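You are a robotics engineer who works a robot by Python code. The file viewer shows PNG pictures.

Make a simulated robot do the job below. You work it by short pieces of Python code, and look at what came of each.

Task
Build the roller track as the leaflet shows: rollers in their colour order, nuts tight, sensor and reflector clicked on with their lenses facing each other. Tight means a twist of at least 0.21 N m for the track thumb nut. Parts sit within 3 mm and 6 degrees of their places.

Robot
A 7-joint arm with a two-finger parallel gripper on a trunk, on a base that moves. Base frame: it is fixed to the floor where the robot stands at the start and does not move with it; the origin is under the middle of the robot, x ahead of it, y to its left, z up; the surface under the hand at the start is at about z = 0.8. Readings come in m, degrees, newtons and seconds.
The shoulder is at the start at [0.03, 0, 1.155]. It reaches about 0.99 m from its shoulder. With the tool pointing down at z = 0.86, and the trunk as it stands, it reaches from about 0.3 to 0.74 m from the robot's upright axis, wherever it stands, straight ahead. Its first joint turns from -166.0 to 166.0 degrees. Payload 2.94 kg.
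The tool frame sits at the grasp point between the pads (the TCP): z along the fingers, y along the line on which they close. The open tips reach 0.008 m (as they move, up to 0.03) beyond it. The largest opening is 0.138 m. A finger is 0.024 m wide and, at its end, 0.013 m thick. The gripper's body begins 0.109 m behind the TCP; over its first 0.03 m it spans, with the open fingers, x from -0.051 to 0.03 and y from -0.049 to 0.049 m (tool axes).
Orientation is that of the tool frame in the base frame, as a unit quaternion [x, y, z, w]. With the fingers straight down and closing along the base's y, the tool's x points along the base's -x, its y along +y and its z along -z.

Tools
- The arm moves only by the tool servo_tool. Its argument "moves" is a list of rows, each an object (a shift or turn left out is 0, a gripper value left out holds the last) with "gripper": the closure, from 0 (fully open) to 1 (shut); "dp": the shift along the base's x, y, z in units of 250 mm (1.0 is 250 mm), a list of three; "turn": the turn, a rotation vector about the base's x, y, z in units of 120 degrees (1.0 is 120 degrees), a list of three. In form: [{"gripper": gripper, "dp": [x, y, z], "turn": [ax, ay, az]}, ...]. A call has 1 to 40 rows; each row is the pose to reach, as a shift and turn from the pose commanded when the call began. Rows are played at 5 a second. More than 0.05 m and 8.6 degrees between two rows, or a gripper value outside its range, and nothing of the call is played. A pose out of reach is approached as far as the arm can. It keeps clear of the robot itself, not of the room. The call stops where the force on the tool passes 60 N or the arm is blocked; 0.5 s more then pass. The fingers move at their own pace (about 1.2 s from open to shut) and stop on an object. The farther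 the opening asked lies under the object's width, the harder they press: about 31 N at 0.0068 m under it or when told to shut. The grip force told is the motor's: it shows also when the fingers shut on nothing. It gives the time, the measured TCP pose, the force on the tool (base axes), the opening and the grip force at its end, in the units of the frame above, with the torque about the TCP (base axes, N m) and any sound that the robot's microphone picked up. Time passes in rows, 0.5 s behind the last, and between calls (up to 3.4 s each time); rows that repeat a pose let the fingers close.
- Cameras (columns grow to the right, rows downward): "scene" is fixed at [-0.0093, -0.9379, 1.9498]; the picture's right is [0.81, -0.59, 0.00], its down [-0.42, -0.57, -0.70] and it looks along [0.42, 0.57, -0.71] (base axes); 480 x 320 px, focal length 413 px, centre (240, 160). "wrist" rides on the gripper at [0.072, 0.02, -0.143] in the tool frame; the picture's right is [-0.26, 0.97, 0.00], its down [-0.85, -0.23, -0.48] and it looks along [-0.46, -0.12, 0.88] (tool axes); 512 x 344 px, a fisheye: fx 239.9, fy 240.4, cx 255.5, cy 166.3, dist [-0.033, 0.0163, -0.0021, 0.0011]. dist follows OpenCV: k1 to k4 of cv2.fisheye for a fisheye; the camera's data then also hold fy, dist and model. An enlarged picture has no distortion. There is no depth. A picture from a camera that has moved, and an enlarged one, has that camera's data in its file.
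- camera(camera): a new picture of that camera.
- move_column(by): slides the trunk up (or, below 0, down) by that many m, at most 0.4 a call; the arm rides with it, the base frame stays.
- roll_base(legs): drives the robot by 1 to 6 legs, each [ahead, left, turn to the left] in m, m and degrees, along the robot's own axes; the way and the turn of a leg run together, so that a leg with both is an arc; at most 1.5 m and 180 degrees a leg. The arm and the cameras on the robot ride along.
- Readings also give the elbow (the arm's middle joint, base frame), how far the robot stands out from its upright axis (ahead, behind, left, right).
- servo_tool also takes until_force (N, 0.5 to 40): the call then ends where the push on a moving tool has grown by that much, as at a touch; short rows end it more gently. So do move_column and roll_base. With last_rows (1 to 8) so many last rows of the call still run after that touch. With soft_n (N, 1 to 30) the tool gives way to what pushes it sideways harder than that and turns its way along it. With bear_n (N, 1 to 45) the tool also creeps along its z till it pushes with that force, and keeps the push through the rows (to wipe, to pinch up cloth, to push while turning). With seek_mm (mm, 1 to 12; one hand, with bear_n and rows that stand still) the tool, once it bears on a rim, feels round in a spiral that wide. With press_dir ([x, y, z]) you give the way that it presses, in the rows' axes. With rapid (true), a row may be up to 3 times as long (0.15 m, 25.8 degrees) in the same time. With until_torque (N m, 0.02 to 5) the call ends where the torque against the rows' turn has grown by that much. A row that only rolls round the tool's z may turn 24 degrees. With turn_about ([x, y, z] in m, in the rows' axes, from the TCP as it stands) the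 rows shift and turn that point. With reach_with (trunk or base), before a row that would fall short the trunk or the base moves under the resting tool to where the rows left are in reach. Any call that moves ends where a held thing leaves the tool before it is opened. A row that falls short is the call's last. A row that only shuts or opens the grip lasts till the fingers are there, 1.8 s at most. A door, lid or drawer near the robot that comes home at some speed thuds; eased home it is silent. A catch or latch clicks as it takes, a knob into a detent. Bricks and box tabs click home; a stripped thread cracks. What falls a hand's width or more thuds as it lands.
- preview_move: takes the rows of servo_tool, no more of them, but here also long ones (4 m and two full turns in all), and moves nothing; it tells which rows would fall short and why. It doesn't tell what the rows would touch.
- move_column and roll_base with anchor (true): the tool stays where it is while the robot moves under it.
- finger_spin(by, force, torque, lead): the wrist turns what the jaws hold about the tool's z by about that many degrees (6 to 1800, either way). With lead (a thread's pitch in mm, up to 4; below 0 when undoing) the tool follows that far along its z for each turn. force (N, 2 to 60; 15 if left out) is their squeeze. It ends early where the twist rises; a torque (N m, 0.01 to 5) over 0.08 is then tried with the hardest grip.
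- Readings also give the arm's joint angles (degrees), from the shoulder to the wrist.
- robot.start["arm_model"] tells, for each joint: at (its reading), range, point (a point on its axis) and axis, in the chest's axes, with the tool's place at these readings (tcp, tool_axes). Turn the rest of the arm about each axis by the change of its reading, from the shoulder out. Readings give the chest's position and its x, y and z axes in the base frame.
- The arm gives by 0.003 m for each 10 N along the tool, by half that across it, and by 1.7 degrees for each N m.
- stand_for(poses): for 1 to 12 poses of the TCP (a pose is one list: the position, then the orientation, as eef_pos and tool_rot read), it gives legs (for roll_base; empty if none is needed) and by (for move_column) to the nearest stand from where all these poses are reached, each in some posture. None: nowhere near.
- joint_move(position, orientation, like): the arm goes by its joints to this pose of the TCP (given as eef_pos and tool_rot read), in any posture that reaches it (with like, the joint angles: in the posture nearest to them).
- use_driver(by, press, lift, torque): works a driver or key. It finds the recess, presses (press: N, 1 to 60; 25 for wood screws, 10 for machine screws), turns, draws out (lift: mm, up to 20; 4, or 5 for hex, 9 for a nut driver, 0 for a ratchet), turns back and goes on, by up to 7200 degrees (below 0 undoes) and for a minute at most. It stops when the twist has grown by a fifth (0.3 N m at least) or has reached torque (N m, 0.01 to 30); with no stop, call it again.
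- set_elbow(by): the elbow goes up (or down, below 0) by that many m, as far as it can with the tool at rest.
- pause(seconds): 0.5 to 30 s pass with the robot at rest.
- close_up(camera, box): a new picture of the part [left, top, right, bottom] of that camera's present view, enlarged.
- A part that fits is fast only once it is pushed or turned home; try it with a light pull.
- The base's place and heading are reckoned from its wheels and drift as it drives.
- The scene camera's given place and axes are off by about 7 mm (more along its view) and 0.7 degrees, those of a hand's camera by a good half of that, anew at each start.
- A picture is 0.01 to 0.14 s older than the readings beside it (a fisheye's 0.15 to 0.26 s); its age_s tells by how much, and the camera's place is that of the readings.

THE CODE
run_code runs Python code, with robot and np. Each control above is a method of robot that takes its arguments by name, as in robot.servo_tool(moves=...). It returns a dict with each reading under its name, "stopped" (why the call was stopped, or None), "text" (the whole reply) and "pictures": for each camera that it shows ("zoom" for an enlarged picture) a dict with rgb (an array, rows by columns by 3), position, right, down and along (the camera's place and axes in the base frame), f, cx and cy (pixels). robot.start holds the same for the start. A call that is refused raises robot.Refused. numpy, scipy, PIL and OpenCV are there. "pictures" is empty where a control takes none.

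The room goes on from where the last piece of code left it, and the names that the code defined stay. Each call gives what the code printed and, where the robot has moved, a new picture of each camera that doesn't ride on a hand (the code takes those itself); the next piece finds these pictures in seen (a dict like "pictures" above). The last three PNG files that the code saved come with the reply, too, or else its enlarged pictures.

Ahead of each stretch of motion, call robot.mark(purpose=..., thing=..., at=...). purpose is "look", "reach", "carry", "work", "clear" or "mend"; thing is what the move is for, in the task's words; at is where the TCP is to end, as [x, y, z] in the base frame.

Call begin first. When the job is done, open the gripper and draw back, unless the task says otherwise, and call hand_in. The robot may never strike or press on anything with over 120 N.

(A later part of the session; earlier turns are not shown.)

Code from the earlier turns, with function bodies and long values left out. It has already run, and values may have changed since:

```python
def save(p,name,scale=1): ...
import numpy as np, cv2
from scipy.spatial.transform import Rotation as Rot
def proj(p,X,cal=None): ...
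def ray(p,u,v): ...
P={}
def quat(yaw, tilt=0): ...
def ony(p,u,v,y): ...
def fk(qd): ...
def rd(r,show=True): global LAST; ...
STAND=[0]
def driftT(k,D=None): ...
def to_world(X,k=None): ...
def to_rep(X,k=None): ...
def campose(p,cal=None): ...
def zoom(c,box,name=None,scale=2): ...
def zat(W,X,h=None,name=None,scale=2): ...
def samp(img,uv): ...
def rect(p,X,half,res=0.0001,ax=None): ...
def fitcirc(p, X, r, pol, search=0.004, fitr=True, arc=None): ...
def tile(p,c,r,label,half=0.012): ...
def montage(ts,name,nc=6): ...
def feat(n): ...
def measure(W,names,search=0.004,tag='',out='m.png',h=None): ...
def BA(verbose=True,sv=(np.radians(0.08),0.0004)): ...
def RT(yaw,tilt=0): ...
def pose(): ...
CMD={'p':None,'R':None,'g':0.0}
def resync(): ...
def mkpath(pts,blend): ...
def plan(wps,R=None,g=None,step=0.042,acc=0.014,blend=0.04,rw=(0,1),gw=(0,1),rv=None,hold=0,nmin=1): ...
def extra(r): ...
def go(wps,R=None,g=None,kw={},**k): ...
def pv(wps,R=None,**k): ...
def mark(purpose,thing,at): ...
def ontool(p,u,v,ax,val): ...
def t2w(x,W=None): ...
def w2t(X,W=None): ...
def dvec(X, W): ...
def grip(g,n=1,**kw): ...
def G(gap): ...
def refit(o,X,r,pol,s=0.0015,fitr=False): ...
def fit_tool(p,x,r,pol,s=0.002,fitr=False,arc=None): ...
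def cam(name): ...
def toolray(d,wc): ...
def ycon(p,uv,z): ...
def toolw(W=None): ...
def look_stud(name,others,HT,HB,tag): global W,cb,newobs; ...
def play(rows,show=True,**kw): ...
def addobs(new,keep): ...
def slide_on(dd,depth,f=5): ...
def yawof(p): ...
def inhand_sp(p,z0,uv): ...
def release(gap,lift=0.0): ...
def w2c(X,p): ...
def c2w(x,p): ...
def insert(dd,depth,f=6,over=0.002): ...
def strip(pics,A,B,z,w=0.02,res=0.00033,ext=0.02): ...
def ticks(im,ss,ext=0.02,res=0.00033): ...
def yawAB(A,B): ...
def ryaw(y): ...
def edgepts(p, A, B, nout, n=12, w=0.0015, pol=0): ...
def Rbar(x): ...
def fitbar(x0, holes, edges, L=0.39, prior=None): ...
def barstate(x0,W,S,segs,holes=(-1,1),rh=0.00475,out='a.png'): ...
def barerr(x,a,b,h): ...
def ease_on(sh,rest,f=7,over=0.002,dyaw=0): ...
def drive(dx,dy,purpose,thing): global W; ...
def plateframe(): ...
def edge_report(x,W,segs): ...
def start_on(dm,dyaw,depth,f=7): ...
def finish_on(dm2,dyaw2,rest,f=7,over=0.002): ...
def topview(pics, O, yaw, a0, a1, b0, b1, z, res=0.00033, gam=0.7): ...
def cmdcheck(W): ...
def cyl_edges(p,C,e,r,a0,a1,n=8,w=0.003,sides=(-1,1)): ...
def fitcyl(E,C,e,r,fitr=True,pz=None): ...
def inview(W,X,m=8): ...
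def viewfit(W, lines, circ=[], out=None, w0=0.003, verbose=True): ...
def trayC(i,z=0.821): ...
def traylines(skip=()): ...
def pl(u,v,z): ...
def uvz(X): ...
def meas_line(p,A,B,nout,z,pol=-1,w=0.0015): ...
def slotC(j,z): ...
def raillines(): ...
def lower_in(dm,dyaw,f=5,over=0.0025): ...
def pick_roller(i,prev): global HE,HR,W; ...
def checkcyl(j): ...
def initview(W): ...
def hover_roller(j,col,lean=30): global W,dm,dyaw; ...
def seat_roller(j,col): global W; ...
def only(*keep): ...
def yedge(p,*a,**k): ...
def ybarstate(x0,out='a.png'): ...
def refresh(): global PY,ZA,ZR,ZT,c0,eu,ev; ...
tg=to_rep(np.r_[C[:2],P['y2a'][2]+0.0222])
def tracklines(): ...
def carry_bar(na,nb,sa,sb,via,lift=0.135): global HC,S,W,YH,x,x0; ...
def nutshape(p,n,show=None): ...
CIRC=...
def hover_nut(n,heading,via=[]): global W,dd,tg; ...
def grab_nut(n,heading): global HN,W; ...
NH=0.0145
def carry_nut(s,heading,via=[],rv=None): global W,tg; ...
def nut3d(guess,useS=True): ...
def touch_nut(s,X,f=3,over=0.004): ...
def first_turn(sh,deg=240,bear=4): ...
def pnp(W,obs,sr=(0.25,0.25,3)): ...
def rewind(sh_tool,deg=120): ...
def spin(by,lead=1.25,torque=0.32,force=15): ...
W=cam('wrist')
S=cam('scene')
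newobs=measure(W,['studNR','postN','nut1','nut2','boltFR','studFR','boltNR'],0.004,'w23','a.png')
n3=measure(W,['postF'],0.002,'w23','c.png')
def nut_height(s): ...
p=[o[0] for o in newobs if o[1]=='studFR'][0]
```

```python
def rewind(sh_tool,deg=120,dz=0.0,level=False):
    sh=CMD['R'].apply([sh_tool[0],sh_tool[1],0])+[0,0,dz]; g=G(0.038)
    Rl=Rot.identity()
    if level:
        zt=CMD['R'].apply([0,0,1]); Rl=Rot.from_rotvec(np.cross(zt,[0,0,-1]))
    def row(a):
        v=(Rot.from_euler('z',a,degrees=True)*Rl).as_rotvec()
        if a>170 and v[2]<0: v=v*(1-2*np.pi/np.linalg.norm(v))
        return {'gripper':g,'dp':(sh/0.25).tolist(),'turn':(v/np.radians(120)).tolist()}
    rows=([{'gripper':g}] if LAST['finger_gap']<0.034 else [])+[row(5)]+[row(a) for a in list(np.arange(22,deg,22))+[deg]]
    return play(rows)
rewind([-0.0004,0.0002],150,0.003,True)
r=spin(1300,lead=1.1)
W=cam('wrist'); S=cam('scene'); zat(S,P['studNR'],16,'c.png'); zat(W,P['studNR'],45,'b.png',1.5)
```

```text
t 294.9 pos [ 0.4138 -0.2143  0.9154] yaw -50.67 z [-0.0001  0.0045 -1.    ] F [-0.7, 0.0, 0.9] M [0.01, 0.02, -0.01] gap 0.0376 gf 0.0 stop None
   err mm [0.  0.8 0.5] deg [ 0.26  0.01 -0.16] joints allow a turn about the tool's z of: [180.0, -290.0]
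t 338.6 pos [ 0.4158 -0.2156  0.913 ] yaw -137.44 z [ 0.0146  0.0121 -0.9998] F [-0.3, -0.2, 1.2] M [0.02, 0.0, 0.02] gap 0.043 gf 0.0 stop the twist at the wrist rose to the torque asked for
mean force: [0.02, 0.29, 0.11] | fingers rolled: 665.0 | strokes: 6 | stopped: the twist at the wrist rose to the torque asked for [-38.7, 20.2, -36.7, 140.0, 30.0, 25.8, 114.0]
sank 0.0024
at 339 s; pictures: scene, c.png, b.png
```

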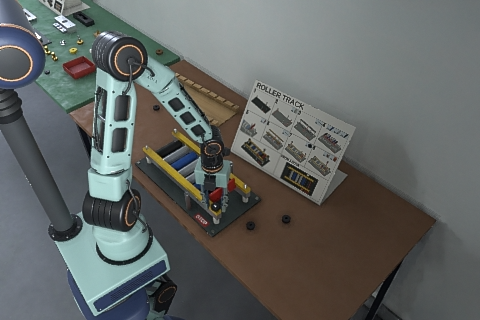

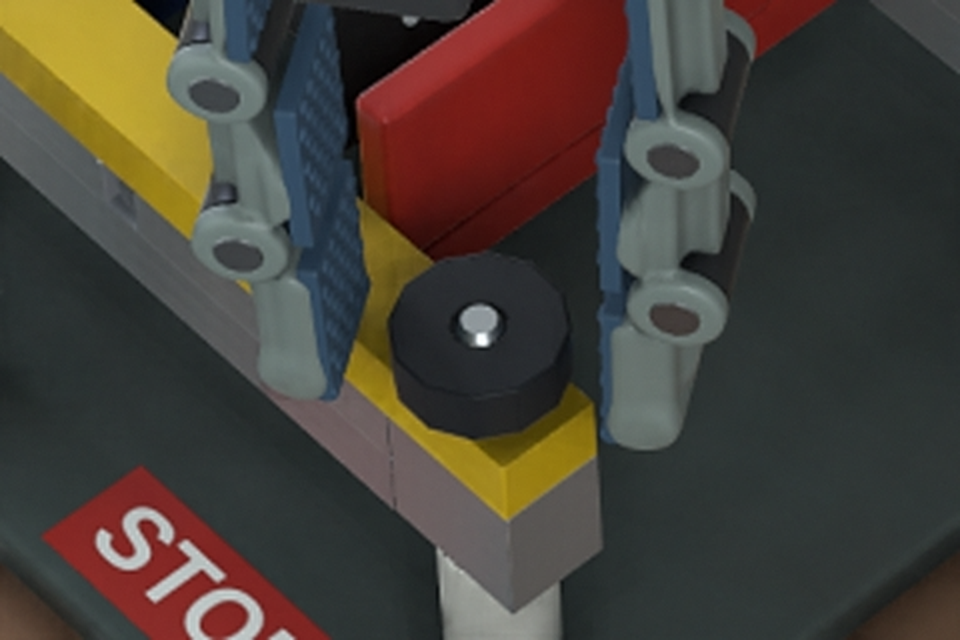

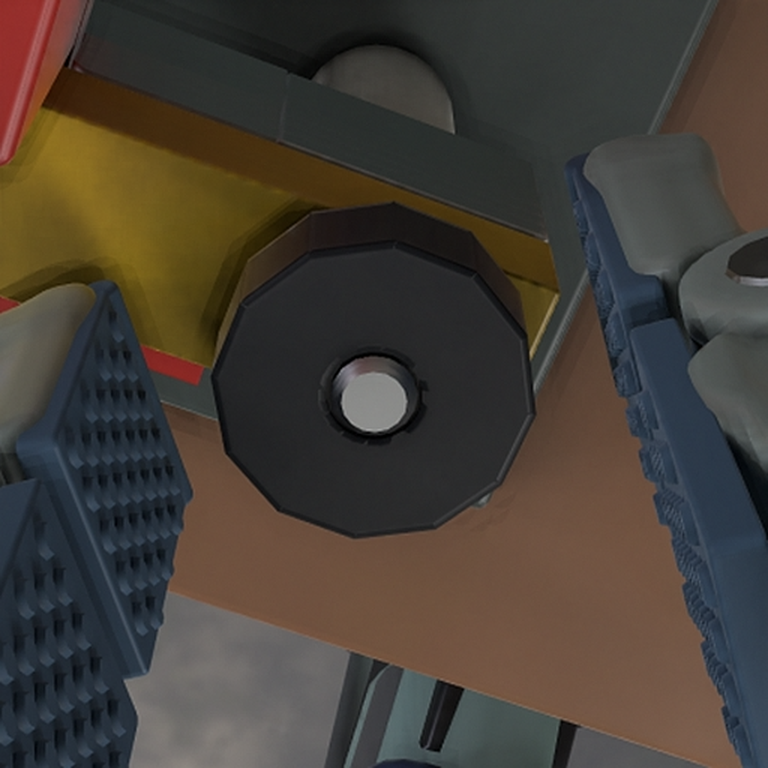

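```python
ok=viewfit(W,[],CIRC); out=nut_height('studNR')
assert -0.0032<out[0]<-0.001
CIRC=[n for n in CIRC]
def goto_nut(n,heading,via=[],rv=None):
    global W,tg,newobs
    Rn=RT(ryaw(heading)); tg=to_rep(P[n]+[0,0,0.041])
    wps=[np.r_[CMD['p'][:2],0.975]]+via+[tg+[0,0,0.11],tg]; kw_=dict(rw=(0.06,0.9),blend=0.05,g=G(0.046),gw=(0.15,0.6),hold=1,rv=rv)
    r=robot.preview_move(moves=plan(wps,Rn,**kw_)); assert 'every row' in r['text'],r['text']
    mark('reach','thumb nut',tg-[0,0,0.02])
    go(wps,Rn,**kw_); print(LAST['joint angles'])
    W=cam('wrist'); save(W,'b.png',2)
goto_nut('nut2',-12.9)
newobs=measure(W,['nut2','nut1','boltFR','studFR','postF'],0.004,'w24','c.png')
```

```text
viewfit edges 0 med 0.00 out 0 circ ['studNR', 'nut1', 'nut2'] [0.04 0.08 0.05] v [ 0.03 -0.01  0.08] [ 1.34 -0.17 -0.13] sd [0.66 0.42 0.61] False
nut top - stud top (mm) [-2.31 -0.68]
t 344.1 pos [ 0.6127 -0.3477  0.8526] yaw -13.44 z [-0.0002 -0.002  -1.    ] F [0.1, 0.3, -0.5] M [0.01, 0.01, -0.03] gap 0.045 gf 0.2 stop None
   err mm [ 2.6  1.1 -0.8] deg [-0.11  0.01 -0.15] joints allow a turn about the tool's z of: [220.0, -220.0]
[4.0, 45.7, -10.3, 98.4, 12.2, 37.0, -7.4]
nut2 d [-2.64  0.03] r 4.43 e 0.08
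nut1 d [ 3.71 -3.5 ] r 4.34 e 0.14
boltFR d [-2.13 -0.47] r 5.32 e 0.12
studFR d [-1.92 -1.13] r 2.95 e 0.02
postF d [-3.2 -4. ] r 2.67 e 0.00
at 344 s; pictures: scene, a.png, b.png, c.png
```

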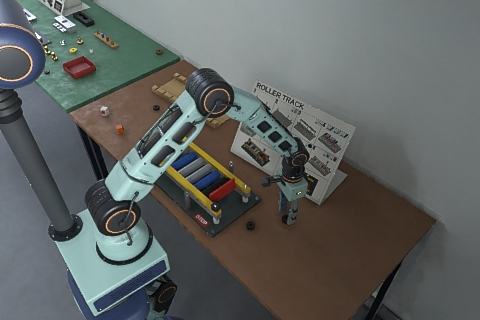

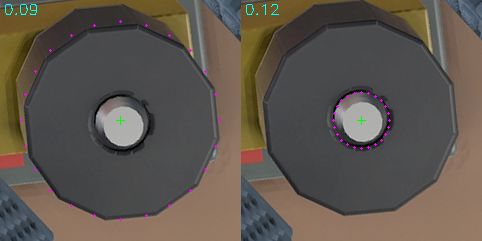

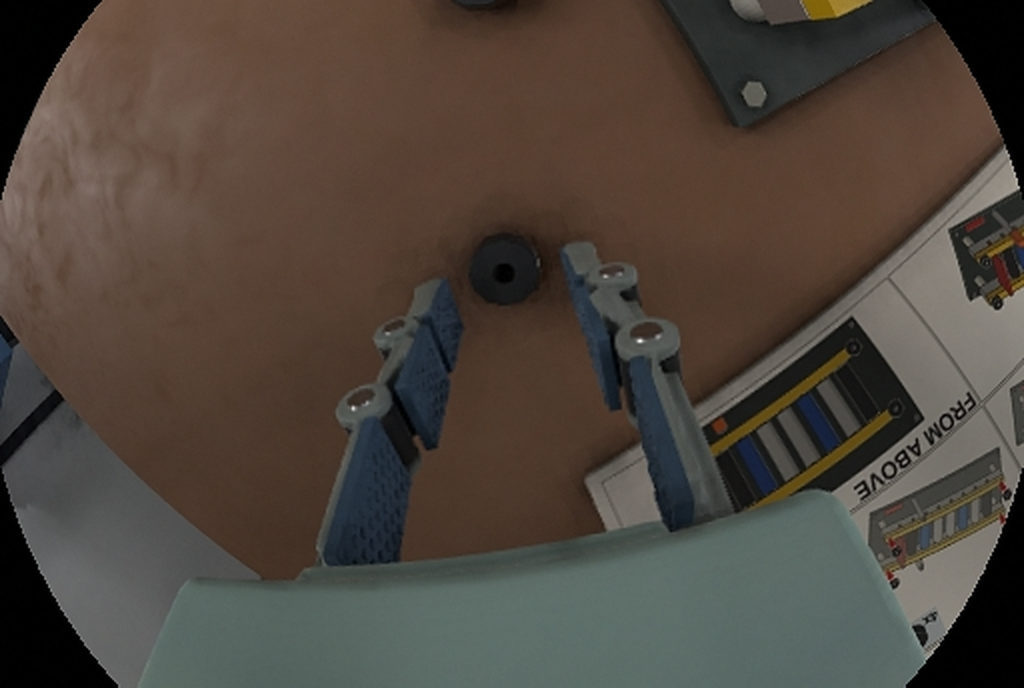

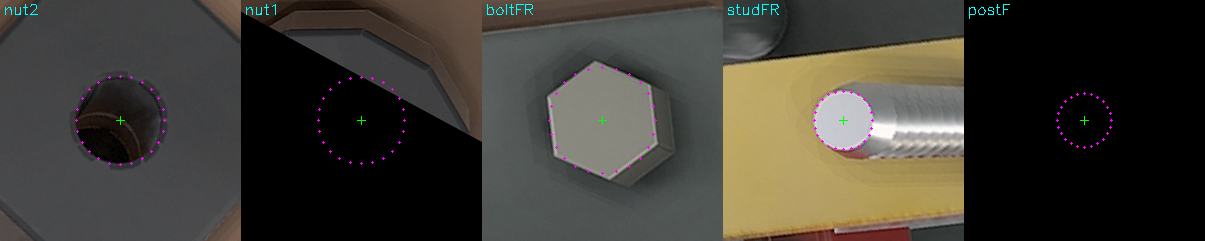

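```python
pnp(W,[o for o in newobs if o[1] in('nut2','boltFR','studFR')],(0.15,0.15,0.25)); cmdcheck(W)
def grab_nut(n,heading):
    global W,HN
    dd=dvec(P[n]+[0,0,0.0213],W); dyaw=heading-yawof(W); print(dd*1e3,dyaw)
    assert np.linalg.norm(dd[:2])<0.005 and abs(dyaw)<2
    rows=plan([CMD['p']+dd*[1,1,0.25],CMD['p']+dd],Rot.from_euler('z',dyaw,degrees=True)*CMD['R'],g=G(0.040),step=0.015,acc=0.006)
    rows+=[dict(rows[-1],gripper=G(0.019))]*2
    r=play(rows); assert 0.027<r['finger_gap']<0.031
    W=cam('wrist'); p=zat(W,t2w([0,0,0.02],W),40)
    c,r_,e=fit_tool(p,[0,0,0.0208],0.0044,1,0.003,True); HN=w2t(c,p); print('nut in hand',HN*1e3,r_,e)
    montage([tile(p,c,r_,n,0.018)],'c.png')
    if n in CIRC: CIRC.remove(n)
def carry_nut(s,heading,via=[],rv=None):
    global W,tg
    Rn=RT(ryaw(heading)); tg=to_rep(P[s]+[0,0,0.006+NH])-Rn.apply(HN)+BIAS_N
    wps=[np.r_[CMD['p'][:2],0.965]]+via+[tg+[0,0,0.03],tg]; kw_=dict(rw=(0.08,0.95),blend=0.04,rv=rv,hold=1)
    r=robot.preview_move(moves=plan(wps,Rn,**kw_)); assert 'every row' in r['text'],r['text']
    mark('carry','thumb nut',tg-[0,0,0.017])
    go(wps,Rn,**kw_); print(LAST['joint angles'])
    W=cam('wrist'); save(W,'b.png',2)
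BIAS_N=np.array([-0.001,0,0])
grab_nut('nut2',-12.9)
carry_nut('studFR',100)
ok=viewfit(W,[],[c for c in CIRC if c!='studFR'],w0=0.004); cmdcheck(W)
X=nut3d(t2w(HN,W)); print('nut in hand',w2t(X,W)*1e3,'to stud',(P['studFR']-X)*1e3)
```

```text
pnp [-0.04  0.    0.14] [2.18 0.1  0.99] [0.04 0.08 0.06]
true-cmd mm [ 2.95  0.66 -0.35] deg [-0.14  0.08 -0.05]
[ -2.9541  -0.658  -19.3466] 0.04730154987291613
t 346.1 pos [ 0.6092 -0.3494  0.8331] yaw -13.33 z [-0.0002 -0.002  -1.    ] F [0.5, 0.6, 0.3] M [0.03, -0.01, 0.03] gap 0.0302 gf 30.3 stop None
   err mm [ 2.   0.1 -1. ] deg [-0.11  0.01 -0.08] mean force: [-0.25, -0.15, 0.17] | joints allow a turn about the tool's z of: [220.0, -220.0]
nut in hand [-1.8478  0.12   20.7963] 0.004488137432447257 0.07526688276855154
t 351.0 pos [ 0.5484 -0.2024  0.9336] yaw 99.66 z [-0.0005  0.0056 -1.    ] F [0.4, -0.1, -0.7] M [0.04, -0.02, 0.01] gap 0.0302 gf 29.9 stop None
   err mm [ 0.4 -0.1 -1.2] deg [0.32 0.03 0.04] joints allow a turn about the tool's z of: [320.0, -130.0]
[7.4, 28.6, 15.1, 113.7, -10.9, 39.0, -85.0]
viewfit edges 0 med 0.00 out 0 circ ['studNR', 'postN', 'postF', 'boltNR', 'boltFR', 'nut1'] [0.18 0.18 0.09 0.07 0.06 0.15] v [-0.07  0.    0.14] [-0.4   0.89 -0.54] sd [0.48 0.52 0.31] True
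true-cmd mm [ 1.26 -0.51 -0.39] deg [ 0.29 -0.23  0.07]
tri-wrist [ 0.0126  0.5469 -0.9829] [0.0803 0.0803] 0.1390674836379914 0.1581335294518403
nut in hand [-1.5395  0.0427 20.7954] to stud [ -0.4796   0.6976 -20.1158]
at 351 s; pictures: scene, c.png, b.png, a.png
```

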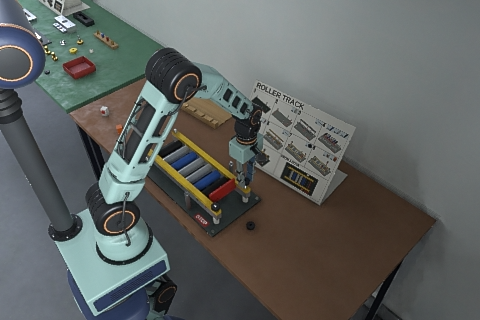

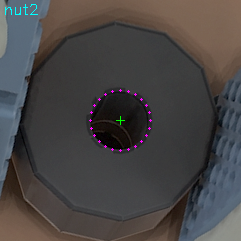

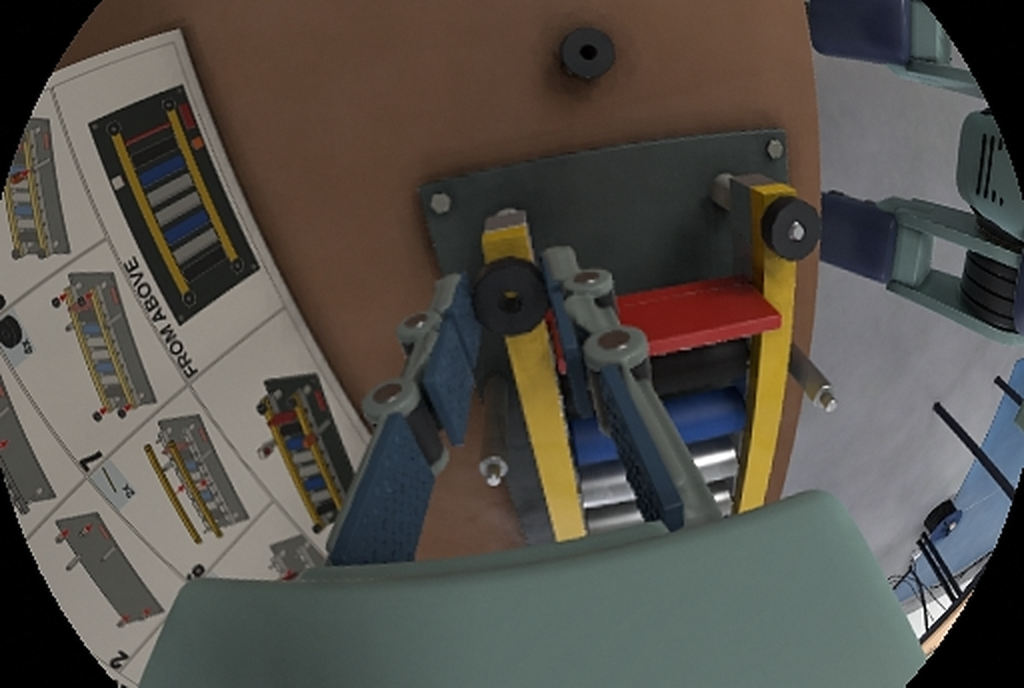

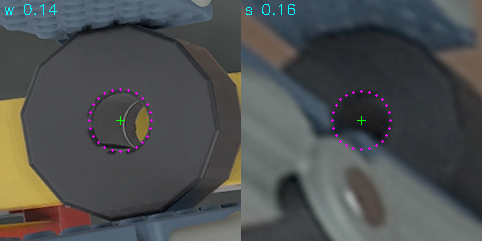

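```python
HN[0]=-0.0017
def touch_nut(s,X,f=3):
    dd=driftT(STAND[0])[0].T@(P[s]-X); gap=-dd[2]-NH; xy=CMD['p'][:2]+dd[:2]; z0=CMD['p'][2]
    zs=[-0.001,-gap+0.002,-gap-0.002,-gap-0.008,-gap-0.0135]
    rows=[{'dp':[dd[0]/0.25,dd[1]/0.25,z/0.25],'gripper':CMD['g']} for z in zs]
    r=play(rows,until_force=f); CMD['p'][:2]=xy
    d=z0-pose()[0][2]-gap; print('in by %.4f'%d); return d
d=touch_nut('studFR',X+[0,0.0001,0])
W=cam('wrist'); ok=viewfit(W,[],[c for c in CIRC if c!='studFR'],w0=0.004); cmdcheck(W)
X=t2w(HN,W); print('to stud',(P['studFR']-X)*1e3); zat(W,P['studFR'],45,'b.png',1.5)
```

```text
t 352.8 pos [ 0.5479 -0.2021  0.918 ] yaw 99.66 z [-0.0002  0.0028 -1.    ] F [-0.6, -1.4, 0.4] M [-0.03, -0.03, 0.03] gap 0.0302 gf 29.8 stop stopped in row 5: the force on the tool changed by as much as was asked; the commanded pose now lies on the row's line, as far along as the tool got
    joints allow a turn about the tool's z of: [320.0, -130.0] | 
in by 0.0111
viewfit edges 0 med 0.00 out 0 circ ['studNR', 'postN', 'postF', 'boltNR', 'boltFR'] [0.12 0.21 0.05 0.05 0.1 ] v [-0.02 -0.2   0.04] [ 0.99  0.6  -0.94] sd [0.52 0.44 0.28] True
true-cmd mm [ 1.42 -0.47 -0.02] deg [ 0.14 -0.37  0.03]
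to stud [-0.0998 -0.0364 -3.7456]
at 353 s; pictures: scene, b.png
```

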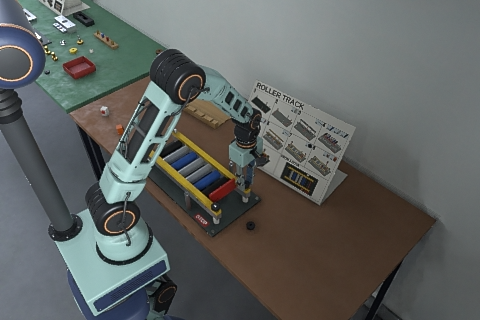

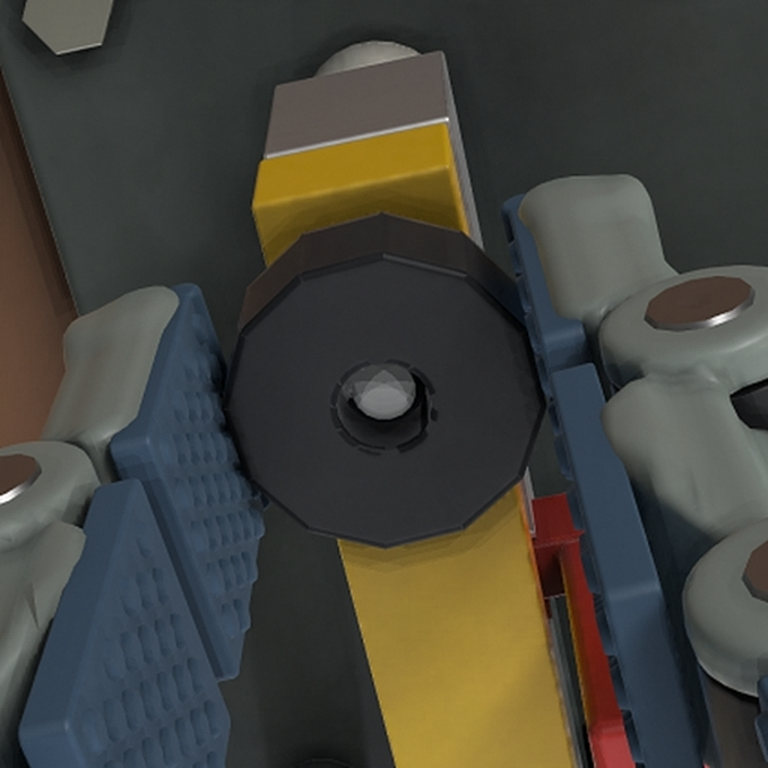

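```python
import inspect
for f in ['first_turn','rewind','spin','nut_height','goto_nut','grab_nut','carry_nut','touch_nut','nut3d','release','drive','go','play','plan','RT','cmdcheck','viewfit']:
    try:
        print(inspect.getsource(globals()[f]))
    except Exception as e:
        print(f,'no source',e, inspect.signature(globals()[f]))
print(CMD)
W=cam('wrist')
save(W['rgb'],'w.png') if False else None
```

```text
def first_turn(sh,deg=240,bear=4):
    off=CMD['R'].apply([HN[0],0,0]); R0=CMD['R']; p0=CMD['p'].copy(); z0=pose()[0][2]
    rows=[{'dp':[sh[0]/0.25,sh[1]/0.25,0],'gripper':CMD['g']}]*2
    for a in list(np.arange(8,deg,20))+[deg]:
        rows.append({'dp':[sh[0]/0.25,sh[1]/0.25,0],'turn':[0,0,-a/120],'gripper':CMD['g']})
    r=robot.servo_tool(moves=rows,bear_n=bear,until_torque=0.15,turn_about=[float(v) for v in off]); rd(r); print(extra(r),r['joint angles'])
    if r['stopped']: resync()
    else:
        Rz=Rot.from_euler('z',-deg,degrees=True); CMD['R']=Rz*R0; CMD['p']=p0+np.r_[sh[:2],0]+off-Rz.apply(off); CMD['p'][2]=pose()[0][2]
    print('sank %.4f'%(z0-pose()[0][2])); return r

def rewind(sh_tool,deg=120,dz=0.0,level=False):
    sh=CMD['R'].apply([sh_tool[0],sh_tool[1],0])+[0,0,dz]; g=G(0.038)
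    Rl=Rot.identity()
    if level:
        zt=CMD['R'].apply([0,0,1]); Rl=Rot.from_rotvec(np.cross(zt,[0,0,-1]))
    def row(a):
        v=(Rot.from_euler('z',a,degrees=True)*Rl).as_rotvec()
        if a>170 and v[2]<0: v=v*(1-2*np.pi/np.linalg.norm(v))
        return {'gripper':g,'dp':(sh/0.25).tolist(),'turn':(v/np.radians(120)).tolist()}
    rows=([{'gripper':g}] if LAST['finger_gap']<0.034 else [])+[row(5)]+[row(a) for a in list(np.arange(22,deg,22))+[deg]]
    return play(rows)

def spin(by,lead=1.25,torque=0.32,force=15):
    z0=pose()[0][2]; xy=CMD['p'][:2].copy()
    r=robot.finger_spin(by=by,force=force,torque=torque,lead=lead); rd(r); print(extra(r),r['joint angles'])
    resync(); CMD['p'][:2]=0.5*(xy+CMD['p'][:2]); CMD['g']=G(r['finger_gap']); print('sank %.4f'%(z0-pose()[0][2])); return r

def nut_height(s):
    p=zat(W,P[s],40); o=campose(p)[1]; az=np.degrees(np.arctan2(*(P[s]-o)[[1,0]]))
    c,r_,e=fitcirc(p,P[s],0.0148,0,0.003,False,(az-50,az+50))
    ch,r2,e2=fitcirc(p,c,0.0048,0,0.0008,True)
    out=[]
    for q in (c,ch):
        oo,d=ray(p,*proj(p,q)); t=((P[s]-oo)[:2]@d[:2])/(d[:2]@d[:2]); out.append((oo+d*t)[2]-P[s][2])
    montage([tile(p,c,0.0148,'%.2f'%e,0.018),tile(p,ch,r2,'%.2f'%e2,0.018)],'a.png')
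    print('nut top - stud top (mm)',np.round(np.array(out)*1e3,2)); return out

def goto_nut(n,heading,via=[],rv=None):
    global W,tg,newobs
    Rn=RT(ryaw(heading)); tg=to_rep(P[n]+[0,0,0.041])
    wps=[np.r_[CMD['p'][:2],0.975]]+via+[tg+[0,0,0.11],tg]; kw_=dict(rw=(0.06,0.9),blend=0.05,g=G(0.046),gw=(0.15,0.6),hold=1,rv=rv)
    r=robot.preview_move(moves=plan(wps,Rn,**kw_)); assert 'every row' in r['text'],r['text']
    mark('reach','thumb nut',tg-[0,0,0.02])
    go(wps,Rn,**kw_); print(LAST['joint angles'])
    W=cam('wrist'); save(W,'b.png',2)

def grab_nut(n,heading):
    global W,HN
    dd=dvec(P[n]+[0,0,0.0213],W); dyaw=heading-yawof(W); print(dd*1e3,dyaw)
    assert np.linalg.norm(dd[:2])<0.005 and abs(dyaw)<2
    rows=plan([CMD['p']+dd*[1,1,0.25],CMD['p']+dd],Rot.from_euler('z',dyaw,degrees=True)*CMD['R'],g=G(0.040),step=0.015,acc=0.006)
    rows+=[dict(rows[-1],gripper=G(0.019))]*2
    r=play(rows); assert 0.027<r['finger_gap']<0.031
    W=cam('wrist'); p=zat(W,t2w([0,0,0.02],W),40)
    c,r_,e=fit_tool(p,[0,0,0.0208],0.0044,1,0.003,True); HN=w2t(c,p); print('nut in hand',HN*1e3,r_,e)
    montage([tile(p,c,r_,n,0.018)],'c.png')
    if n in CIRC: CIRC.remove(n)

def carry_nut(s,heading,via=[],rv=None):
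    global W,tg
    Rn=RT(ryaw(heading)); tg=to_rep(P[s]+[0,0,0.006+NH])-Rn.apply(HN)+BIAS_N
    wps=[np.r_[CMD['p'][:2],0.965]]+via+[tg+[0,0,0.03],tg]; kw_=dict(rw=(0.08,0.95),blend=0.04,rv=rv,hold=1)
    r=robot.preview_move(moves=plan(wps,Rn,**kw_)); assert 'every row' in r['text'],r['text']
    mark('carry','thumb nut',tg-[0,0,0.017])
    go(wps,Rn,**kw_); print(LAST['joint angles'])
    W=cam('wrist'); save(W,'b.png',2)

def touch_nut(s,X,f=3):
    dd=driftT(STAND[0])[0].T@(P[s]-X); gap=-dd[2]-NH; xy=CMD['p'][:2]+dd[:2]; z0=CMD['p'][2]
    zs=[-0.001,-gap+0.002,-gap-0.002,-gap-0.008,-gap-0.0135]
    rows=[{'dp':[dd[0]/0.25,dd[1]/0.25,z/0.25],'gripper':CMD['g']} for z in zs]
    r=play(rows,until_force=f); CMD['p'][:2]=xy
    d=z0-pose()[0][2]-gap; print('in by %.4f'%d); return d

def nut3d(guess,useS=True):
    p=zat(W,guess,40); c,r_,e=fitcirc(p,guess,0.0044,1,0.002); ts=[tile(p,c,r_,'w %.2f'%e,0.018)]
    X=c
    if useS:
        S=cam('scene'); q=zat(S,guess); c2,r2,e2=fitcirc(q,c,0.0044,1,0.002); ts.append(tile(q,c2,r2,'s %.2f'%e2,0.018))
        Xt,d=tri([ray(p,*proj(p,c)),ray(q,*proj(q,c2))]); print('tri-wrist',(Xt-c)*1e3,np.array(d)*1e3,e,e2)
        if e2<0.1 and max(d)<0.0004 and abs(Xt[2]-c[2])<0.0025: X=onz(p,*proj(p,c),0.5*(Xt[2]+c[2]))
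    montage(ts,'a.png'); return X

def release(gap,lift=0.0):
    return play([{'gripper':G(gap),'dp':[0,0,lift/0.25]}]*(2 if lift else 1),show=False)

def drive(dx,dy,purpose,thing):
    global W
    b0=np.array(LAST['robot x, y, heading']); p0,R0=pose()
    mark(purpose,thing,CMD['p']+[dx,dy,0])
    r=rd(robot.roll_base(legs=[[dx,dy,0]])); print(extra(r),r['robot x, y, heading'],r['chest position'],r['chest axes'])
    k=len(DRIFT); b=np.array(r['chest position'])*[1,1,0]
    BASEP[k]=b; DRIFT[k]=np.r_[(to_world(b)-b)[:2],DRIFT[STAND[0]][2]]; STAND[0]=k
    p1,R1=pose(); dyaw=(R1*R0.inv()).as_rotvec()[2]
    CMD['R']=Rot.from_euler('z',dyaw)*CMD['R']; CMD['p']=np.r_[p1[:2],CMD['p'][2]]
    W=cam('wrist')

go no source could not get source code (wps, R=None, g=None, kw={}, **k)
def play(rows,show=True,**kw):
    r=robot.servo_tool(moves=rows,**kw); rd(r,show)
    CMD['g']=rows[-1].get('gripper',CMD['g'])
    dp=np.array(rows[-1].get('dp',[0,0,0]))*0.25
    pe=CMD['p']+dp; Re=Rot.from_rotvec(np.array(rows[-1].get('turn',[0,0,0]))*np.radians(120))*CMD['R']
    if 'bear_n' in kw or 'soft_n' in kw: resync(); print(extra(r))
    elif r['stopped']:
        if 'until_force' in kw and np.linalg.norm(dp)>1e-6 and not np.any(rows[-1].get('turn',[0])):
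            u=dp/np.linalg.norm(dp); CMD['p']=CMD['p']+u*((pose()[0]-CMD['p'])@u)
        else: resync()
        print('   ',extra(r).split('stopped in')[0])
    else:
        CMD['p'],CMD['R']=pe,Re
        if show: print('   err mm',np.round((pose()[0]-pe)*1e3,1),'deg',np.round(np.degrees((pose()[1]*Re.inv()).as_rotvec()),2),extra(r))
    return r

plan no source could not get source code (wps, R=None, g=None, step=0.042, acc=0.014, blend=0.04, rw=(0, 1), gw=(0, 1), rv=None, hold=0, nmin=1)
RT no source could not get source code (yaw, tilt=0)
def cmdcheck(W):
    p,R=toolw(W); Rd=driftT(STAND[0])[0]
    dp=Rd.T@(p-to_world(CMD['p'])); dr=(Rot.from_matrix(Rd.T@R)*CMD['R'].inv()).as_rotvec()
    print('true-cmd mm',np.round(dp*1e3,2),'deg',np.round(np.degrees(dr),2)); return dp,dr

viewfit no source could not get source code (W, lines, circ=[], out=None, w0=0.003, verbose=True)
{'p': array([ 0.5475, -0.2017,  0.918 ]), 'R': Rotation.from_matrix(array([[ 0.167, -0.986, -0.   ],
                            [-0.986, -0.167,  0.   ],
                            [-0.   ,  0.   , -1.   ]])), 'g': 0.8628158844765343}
at 353 s; pictures: none, as the robot has not moved
```

```python
mark('work','thumb nut',CMD['p']-[0,0,0.006])
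r=first_turn(np.array([0,0]))
print(r['text'])
W=cam('wrist'); save(W,'b.png',2)
```

```text
t 356.2 pos [ 0.5497 -0.2012  0.9189] yaw -140.74 z [-0.0031 -0.0032 -1.    ] F [-1.4, -3.7, 1.6] M [-0.03, 0.02, 0.04] gap 0.0302 gf 29.4 stop None
joints allow a turn about the tool's z of: [80.0, -360.0] [-39.8, 37.7, -42.5, 113.5, 36.7, 43.4, 116.2]
sank -0.0009
clock: 356.2
eef_pos: [0.5497, -0.2012, 0.9189]
tool_rot: [0.942, 0.336, -0.002, 0.001]
ft_force: [-1.4, -3.7, 1.6]
moment: [-0.03, 0.02, 0.04]
finger_gap: 0.0302
grasp_force: 29.4
joint angles: [-39.8, 37.7, -42.5, 113.5, 36.7, 43.4, 116.2]
elbow: [0.3078, -0.1081, 1.4252]
joints allow a turn about the tool's z of: [80.0, -360.0]
trunk travel left (down, up): [-0.377, 0.077]
robot x, y, heading: [0.0748, -0.2434, 0.1]
stands out: [0.563, 0.283, 0.283, 0.283]
chest position: [0.0776, -0.2455, 1.156]
chest axes: [[1.0, 0.0029, 0.0003], [-0.0029, 1.0, 0.0004], [-0.0003, -0.0004, 1.0]]
at 356 s; pictures: scene, b.png
```

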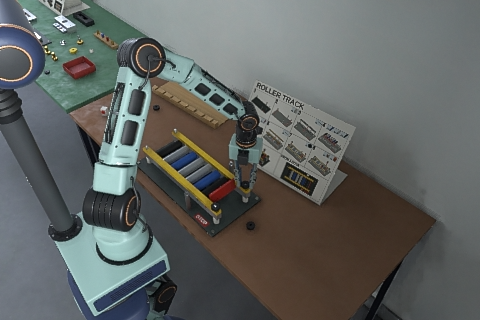

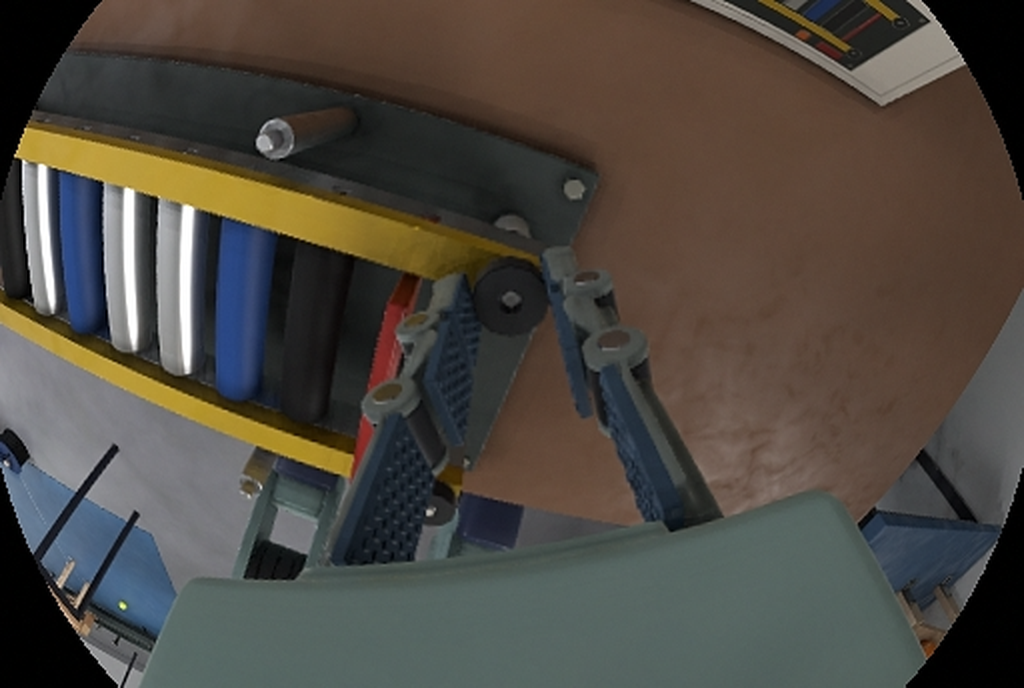

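```python
viewfit(W,[],CIRC); nut_height('studFR'); cmdcheck(W); print(w2t(P['studFR'],W)*1e3, CMD)
```

```text
viewfit edges 0 med 0.00 out 0 circ ['studFR', 'boltNR', 'boltFR', 'nut1'] [0.03 0.06 0.97 0.4 ] v [ 0.04 -0.12  0.71] [ 0.1  -0.14  1.1 ] sd [0.32 0.39 0.51] True
nut top - stud top (mm) [3.26 3.33]
true-cmd mm [ 1.8   0.02 -0.  ] deg [0.08 0.2  0.18]
[-2.333   0.1599 25.4406] {'p': array([ 0.5486, -0.1989,  0.9189]), 'R': Rotation.from_matrix(array([[ 0.7704,  0.6376, -0.    ],
                            [ 0.6376, -0.7704, -0.    ],
                            [-0.    , -0.    , -1.    ]])), 'g': 0.8628158844765343}
at 356 s; pictures: a.png
```

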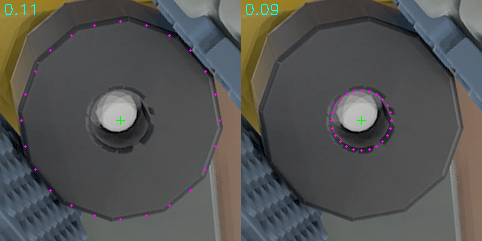

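```python
rewind([-0.0021,0],130,dz=0.001,level=True)
r=spin(1800,lead=1.1,torque=0.32)
print(r['text'])
W=cam('wrist'); viewfit(W,[],CIRC); nut_height('studFR')
```

```text
t 358.9 pos [ 0.5471 -0.2003  0.9175] yaw -10.10 z [ 0.0058 -0.0025 -1.    ] F [-0.1, -0.2, 0.4] M [0.01, 0.02, 0.02] gap 0.038 gf 0.1 stop None
   err mm [ 0.1 -0.  -2.4] deg [-0.15 -0.33  0.29] joints allow a turn about the tool's z of: [210.0, -240.0]
t 442.2 pos [ 0.5489 -0.2024  0.9122] yaw -131.33 z [ 0.0035 -0.0028 -1.    ] F [-0.2, -3.1, -1.9] M [-0.09, -0.02, 0.07] gap 0.1007 gf 0.0 stop the twist at the wrist rose to the torque asked for
mean force: [0.33, -2.5, -1.03] | fingers rolled: 1235.0 | strokes: 9 | stopped: the twist at the wrist rose to the torque asked for [-32.3, 34.6, -33.1, 114.2, 28.9, 39.3, 112.5]
sank 0.0053
clock: 442.2
eef_pos: [0.5489, -0.2024, 0.9122]
tool_rot: [0.911, 0.412, 0.001, 0.002]
ft_force: [-0.2, -3.1, -1.9]
mean force: [0.33, -2.5, -1.03]
moment: [-0.09, -0.02, 0.07]
finger_gap: 0.1007
grasp_force: 0.0
joint angles: [-32.3, 34.6, -33.1, 114.2, 28.9, 39.3, 112.5]
elbow: [0.309, -0.1352, 1.4362]
trunk travel left (down, up): [-0.377, 0.077]
robot x, y, heading: [0.0748, -0.2434, 0.1]
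stands out: [0.556, 0.283, 0.283, 0.283]
chest position: [0.0779, -0.2454, 1.156]
chest axes: [[1.0, 0.0029, -0.0001], [-0.0029, 1.0, 0.0003], [0.0001, -0.0003, 1.0]]
fingers rolled: 1235.0
strokes: 9
stopped: the twist at the wrist rose to the torque asked for
viewfit edges 0 med 0.00 out 0 circ ['studNR', 'studFR', 'boltNR', 'boltFR'] [0.1  0.03 0.21 0.04] v [-0.01  0.08  0.  ] [ 2.17 -0.25 -0.49] sd [0.4  0.34 0.41] True
nut top - stud top (mm) [-2.39 -1.7 ]
at 442 s; pictures: scene, a.png
```

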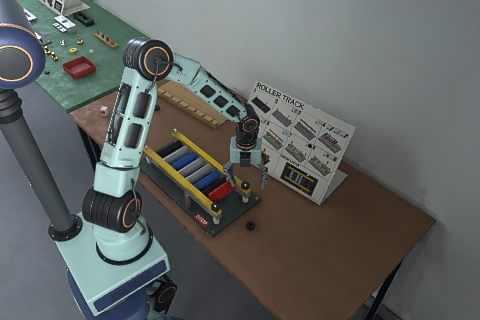

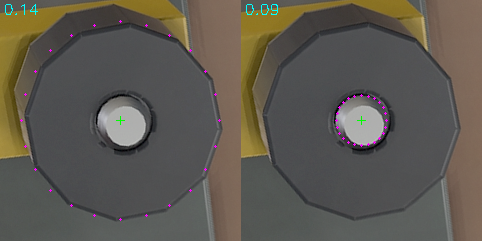

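```python
save(W,'b.png',2)
S=cam('scene'); q=zat(S,P['studFR']+[0,0.02,0],45); save(q,'a.png')
cmdcheck(W); print(CMD, yawof(W))
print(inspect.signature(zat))
```

```text
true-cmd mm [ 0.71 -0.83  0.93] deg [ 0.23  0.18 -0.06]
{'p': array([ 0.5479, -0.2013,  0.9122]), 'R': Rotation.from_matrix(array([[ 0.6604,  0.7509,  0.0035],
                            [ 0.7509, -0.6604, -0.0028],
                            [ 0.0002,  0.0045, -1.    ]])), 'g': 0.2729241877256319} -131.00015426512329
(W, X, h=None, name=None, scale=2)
at 442 s; pictures: b.png, a.png
```

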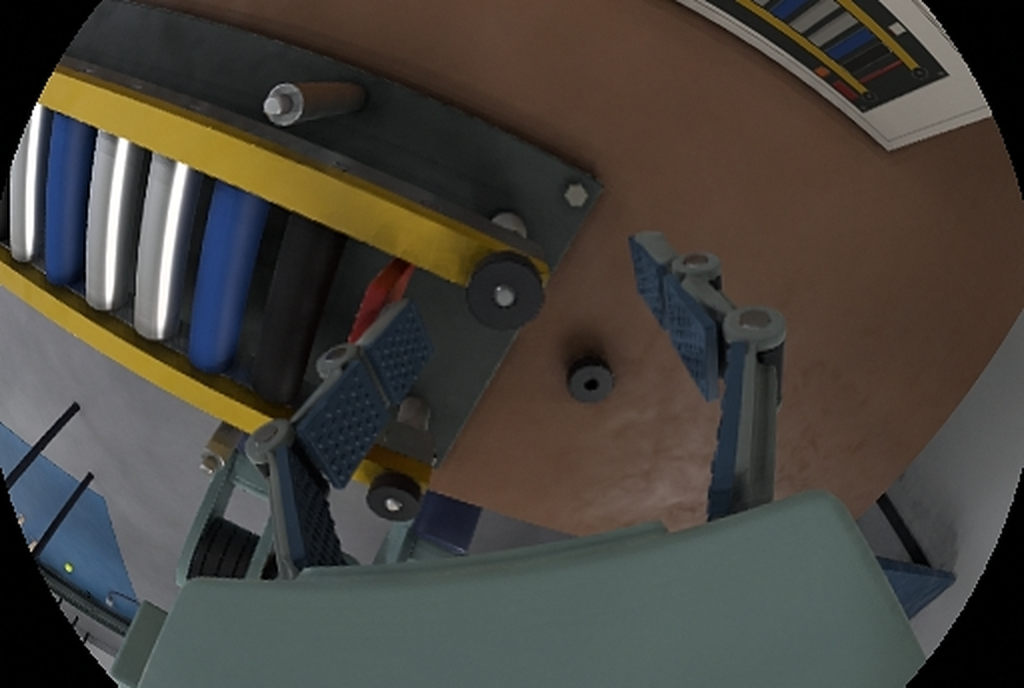

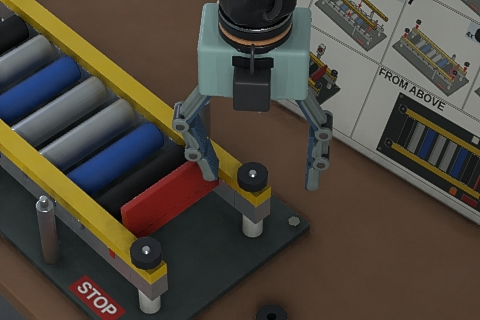

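```python
mark('clear','thumb nut',CMD['p']+[0,0,0.06])
r=play([{'gripper':G(0.042)}])
goto_nut('nut1',1.3)
```

```text
t 443.2 pos [ 0.5485 -0.2008  0.9126] yaw -131.48 z [-0.0035  0.0028 -1.    ] F [-0.5, -0.5, -0.5] M [0.01, 0.01, 0.02] gap 0.0417 gf 0.0 stop None
   err mm [0.6 0.5 0.4] deg [ 0.32  0.4  -0.15] mean force: [0.24, -1.15, -0.28] | joints allow a turn about the tool's z of: [90.0, -360.0]
t 449.0 pos [ 0.4982 -0.2985  0.8556] yaw 0.57 z [-0.004 -0.008 -1.   ] F [-0.4, 0.8, 0.7] M [0.04, -0.02, -0.01] gap 0.046 gf 0.0 stop None
   err mm [ 1.  -0.3  2.1] deg [-0.46  0.23 -0.34] joints allow a turn about the tool's z of: [240.0, -220.0]
[3.1, 33.9, -5.2, 123.6, 6.1, 23.0, -13.4]
at 449 s; pictures: scene, b.png
```

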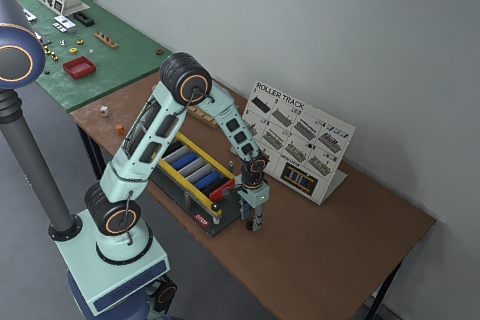

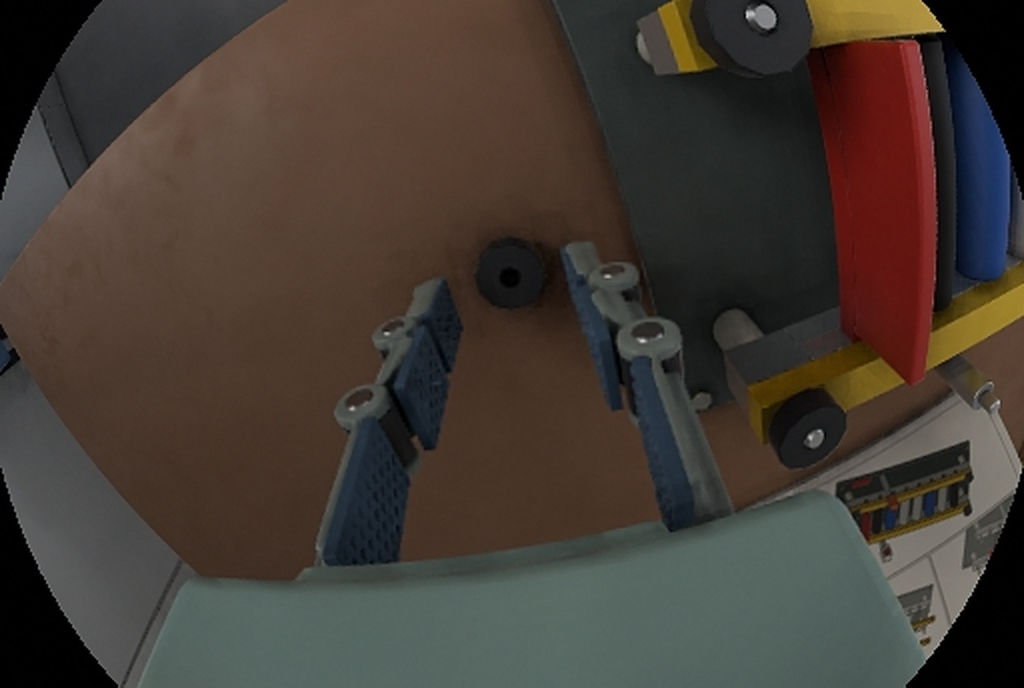

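```python
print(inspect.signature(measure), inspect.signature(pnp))
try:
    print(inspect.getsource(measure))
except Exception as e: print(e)
obs=measure(W,['nut1','studNR','studFR'],0.003,'n1','a.png')
print(obs)
```

```text
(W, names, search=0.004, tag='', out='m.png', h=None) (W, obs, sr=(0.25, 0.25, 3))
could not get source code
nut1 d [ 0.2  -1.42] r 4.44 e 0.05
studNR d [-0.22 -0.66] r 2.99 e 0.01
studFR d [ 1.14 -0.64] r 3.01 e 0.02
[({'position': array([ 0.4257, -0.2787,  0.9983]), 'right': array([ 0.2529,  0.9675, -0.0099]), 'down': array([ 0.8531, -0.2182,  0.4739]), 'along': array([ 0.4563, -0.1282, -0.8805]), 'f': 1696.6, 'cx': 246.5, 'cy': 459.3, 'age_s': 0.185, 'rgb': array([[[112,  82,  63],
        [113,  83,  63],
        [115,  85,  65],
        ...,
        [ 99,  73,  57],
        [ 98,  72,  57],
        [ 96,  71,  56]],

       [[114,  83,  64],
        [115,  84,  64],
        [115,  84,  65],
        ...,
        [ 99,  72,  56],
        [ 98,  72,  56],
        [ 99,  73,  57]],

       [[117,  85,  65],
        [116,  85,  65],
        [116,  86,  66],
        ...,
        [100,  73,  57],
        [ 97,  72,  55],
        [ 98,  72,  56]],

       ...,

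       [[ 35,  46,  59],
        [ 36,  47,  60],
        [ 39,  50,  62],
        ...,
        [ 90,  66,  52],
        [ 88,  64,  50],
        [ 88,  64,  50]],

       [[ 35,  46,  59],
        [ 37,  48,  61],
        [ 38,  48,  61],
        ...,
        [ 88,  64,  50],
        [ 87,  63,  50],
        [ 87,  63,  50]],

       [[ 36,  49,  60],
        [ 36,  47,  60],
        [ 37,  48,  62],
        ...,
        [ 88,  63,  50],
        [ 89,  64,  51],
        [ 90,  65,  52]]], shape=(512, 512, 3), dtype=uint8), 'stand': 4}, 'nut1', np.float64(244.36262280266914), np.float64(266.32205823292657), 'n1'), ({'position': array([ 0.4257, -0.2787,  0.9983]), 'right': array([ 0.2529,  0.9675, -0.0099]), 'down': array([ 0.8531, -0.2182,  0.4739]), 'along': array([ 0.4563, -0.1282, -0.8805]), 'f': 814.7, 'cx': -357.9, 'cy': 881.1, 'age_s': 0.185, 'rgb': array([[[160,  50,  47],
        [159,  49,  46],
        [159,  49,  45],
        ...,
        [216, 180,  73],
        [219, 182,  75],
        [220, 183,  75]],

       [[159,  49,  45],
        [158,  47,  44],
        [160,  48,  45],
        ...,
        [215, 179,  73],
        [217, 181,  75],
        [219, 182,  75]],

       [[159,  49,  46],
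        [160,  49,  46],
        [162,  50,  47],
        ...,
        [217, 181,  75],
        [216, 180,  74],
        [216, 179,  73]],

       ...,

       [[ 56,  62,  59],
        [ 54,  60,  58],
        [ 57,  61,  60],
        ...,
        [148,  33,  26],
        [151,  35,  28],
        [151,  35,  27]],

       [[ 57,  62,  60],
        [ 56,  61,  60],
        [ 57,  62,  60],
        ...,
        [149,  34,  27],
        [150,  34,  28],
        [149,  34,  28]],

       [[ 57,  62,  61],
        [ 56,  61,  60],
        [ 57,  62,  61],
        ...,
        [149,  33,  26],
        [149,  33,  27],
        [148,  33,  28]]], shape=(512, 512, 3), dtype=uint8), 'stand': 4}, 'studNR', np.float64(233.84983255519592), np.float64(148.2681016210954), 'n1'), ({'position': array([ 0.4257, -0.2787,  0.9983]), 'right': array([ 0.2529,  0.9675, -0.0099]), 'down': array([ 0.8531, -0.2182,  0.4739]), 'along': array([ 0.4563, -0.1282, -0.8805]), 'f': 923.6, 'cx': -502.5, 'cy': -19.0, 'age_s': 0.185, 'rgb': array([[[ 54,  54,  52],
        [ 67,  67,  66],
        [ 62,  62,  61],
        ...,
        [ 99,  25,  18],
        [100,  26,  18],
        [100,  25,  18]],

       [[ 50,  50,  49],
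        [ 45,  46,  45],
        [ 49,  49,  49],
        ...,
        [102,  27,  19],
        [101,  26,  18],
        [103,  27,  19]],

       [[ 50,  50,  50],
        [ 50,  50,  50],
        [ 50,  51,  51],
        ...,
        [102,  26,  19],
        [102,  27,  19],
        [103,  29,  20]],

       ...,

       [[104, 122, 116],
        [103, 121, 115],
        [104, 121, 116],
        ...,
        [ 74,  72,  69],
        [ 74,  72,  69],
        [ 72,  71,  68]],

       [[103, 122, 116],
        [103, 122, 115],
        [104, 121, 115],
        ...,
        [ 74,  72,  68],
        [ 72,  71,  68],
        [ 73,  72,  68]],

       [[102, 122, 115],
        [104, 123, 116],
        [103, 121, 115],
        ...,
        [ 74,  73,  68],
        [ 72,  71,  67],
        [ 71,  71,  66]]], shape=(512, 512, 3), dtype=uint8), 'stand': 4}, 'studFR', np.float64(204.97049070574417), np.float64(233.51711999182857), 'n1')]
at 449 s; pictures: a.png
```

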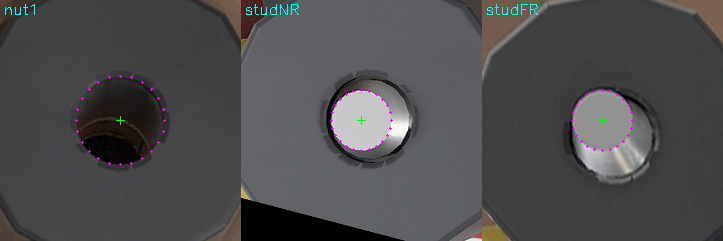

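```python
k0=set(W.keys()); d0=dvec(P['nut1']+[0,0,0.0213],W)
o=pnp(W,obs,(0.15,0.15,0.25)); print(type(o), set(W.keys())-k0)
print(d0*1e3, dvec(P['nut1']+[0,0,0.0213],W)*1e3, yawof(W)); cmdcheck(W)
p=zat(W,P['nut1'],40); c,r_,e=fitcirc(p,P['nut1'],0.0044,1,0.002); print((c-P['nut1'])*1e3,r_,e)
montage([tile(p,c,r_,'n',0.02)],'a.png')
```

```text
pnp [-0.02  0.01  0.06] [ 0.2   1.3  -0.98] [0.01 0.01 0.02]
<class 'NoneType'> set()
[  0.128    1.3936 -21.562 ] [ -0.0736   0.0651 -20.5741] 0.8940091916160958
true-cmd mm [ 0.07 -0.07  0.87] deg [-0.7   0.33 -0.41]
[0.0804 0.0242 0.    ] 0.004441624445669477 0.06493837840293651
at 449 s; pictures: a.png
```

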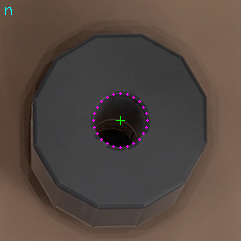

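```python
grab_nut('nut1',1.3)
assert abs(HN[0])<0.003 and abs(HN[2]-0.021)<0.002
carry_nut('studNL',152.6)
```

```text
[ -0.0736   0.0651 -20.5741] 0.4059908083839042
t 451.0 pos [ 0.497  -0.2983  0.8345] yaw 1.15 z [ 0.0021 -0.008  -1.    ] F [0.6, -0.5, 0.6] M [0.01, 0.01, -0.01] gap 0.0293 gf 27.9 stop None
   err mm [-0.1 -0.2  1.6] deg [-0.46 -0.12 -0.17] mean force: [0.54, 0.05, 0.09] | joints allow a turn about the tool's z of: [240.0, -220.0]
nut in hand [ 0.3241  0.0742 20.7992] 0.0045718493702579886 0.07728686925521314
t 457.3 pos [0.3694 0.1729 0.938 ] yaw 151.98 z [ 0.0024  0.0097 -0.9999] F [0.6, 0.5, -0.3] M [0.01, 0.0, 0.0] gap 0.0287 gf 28.2 stop None
   err mm [-0.7  0.3  3.2] deg [ 0.56 -0.14 -0.23] joints allow a turn about the tool's z of: [310.0, -120.0]
[-34.2, 36.8, 30.7, 103.9, -25.4, 45.6, -74.0]
at 457 s; pictures: scene, c.png, b.png
```

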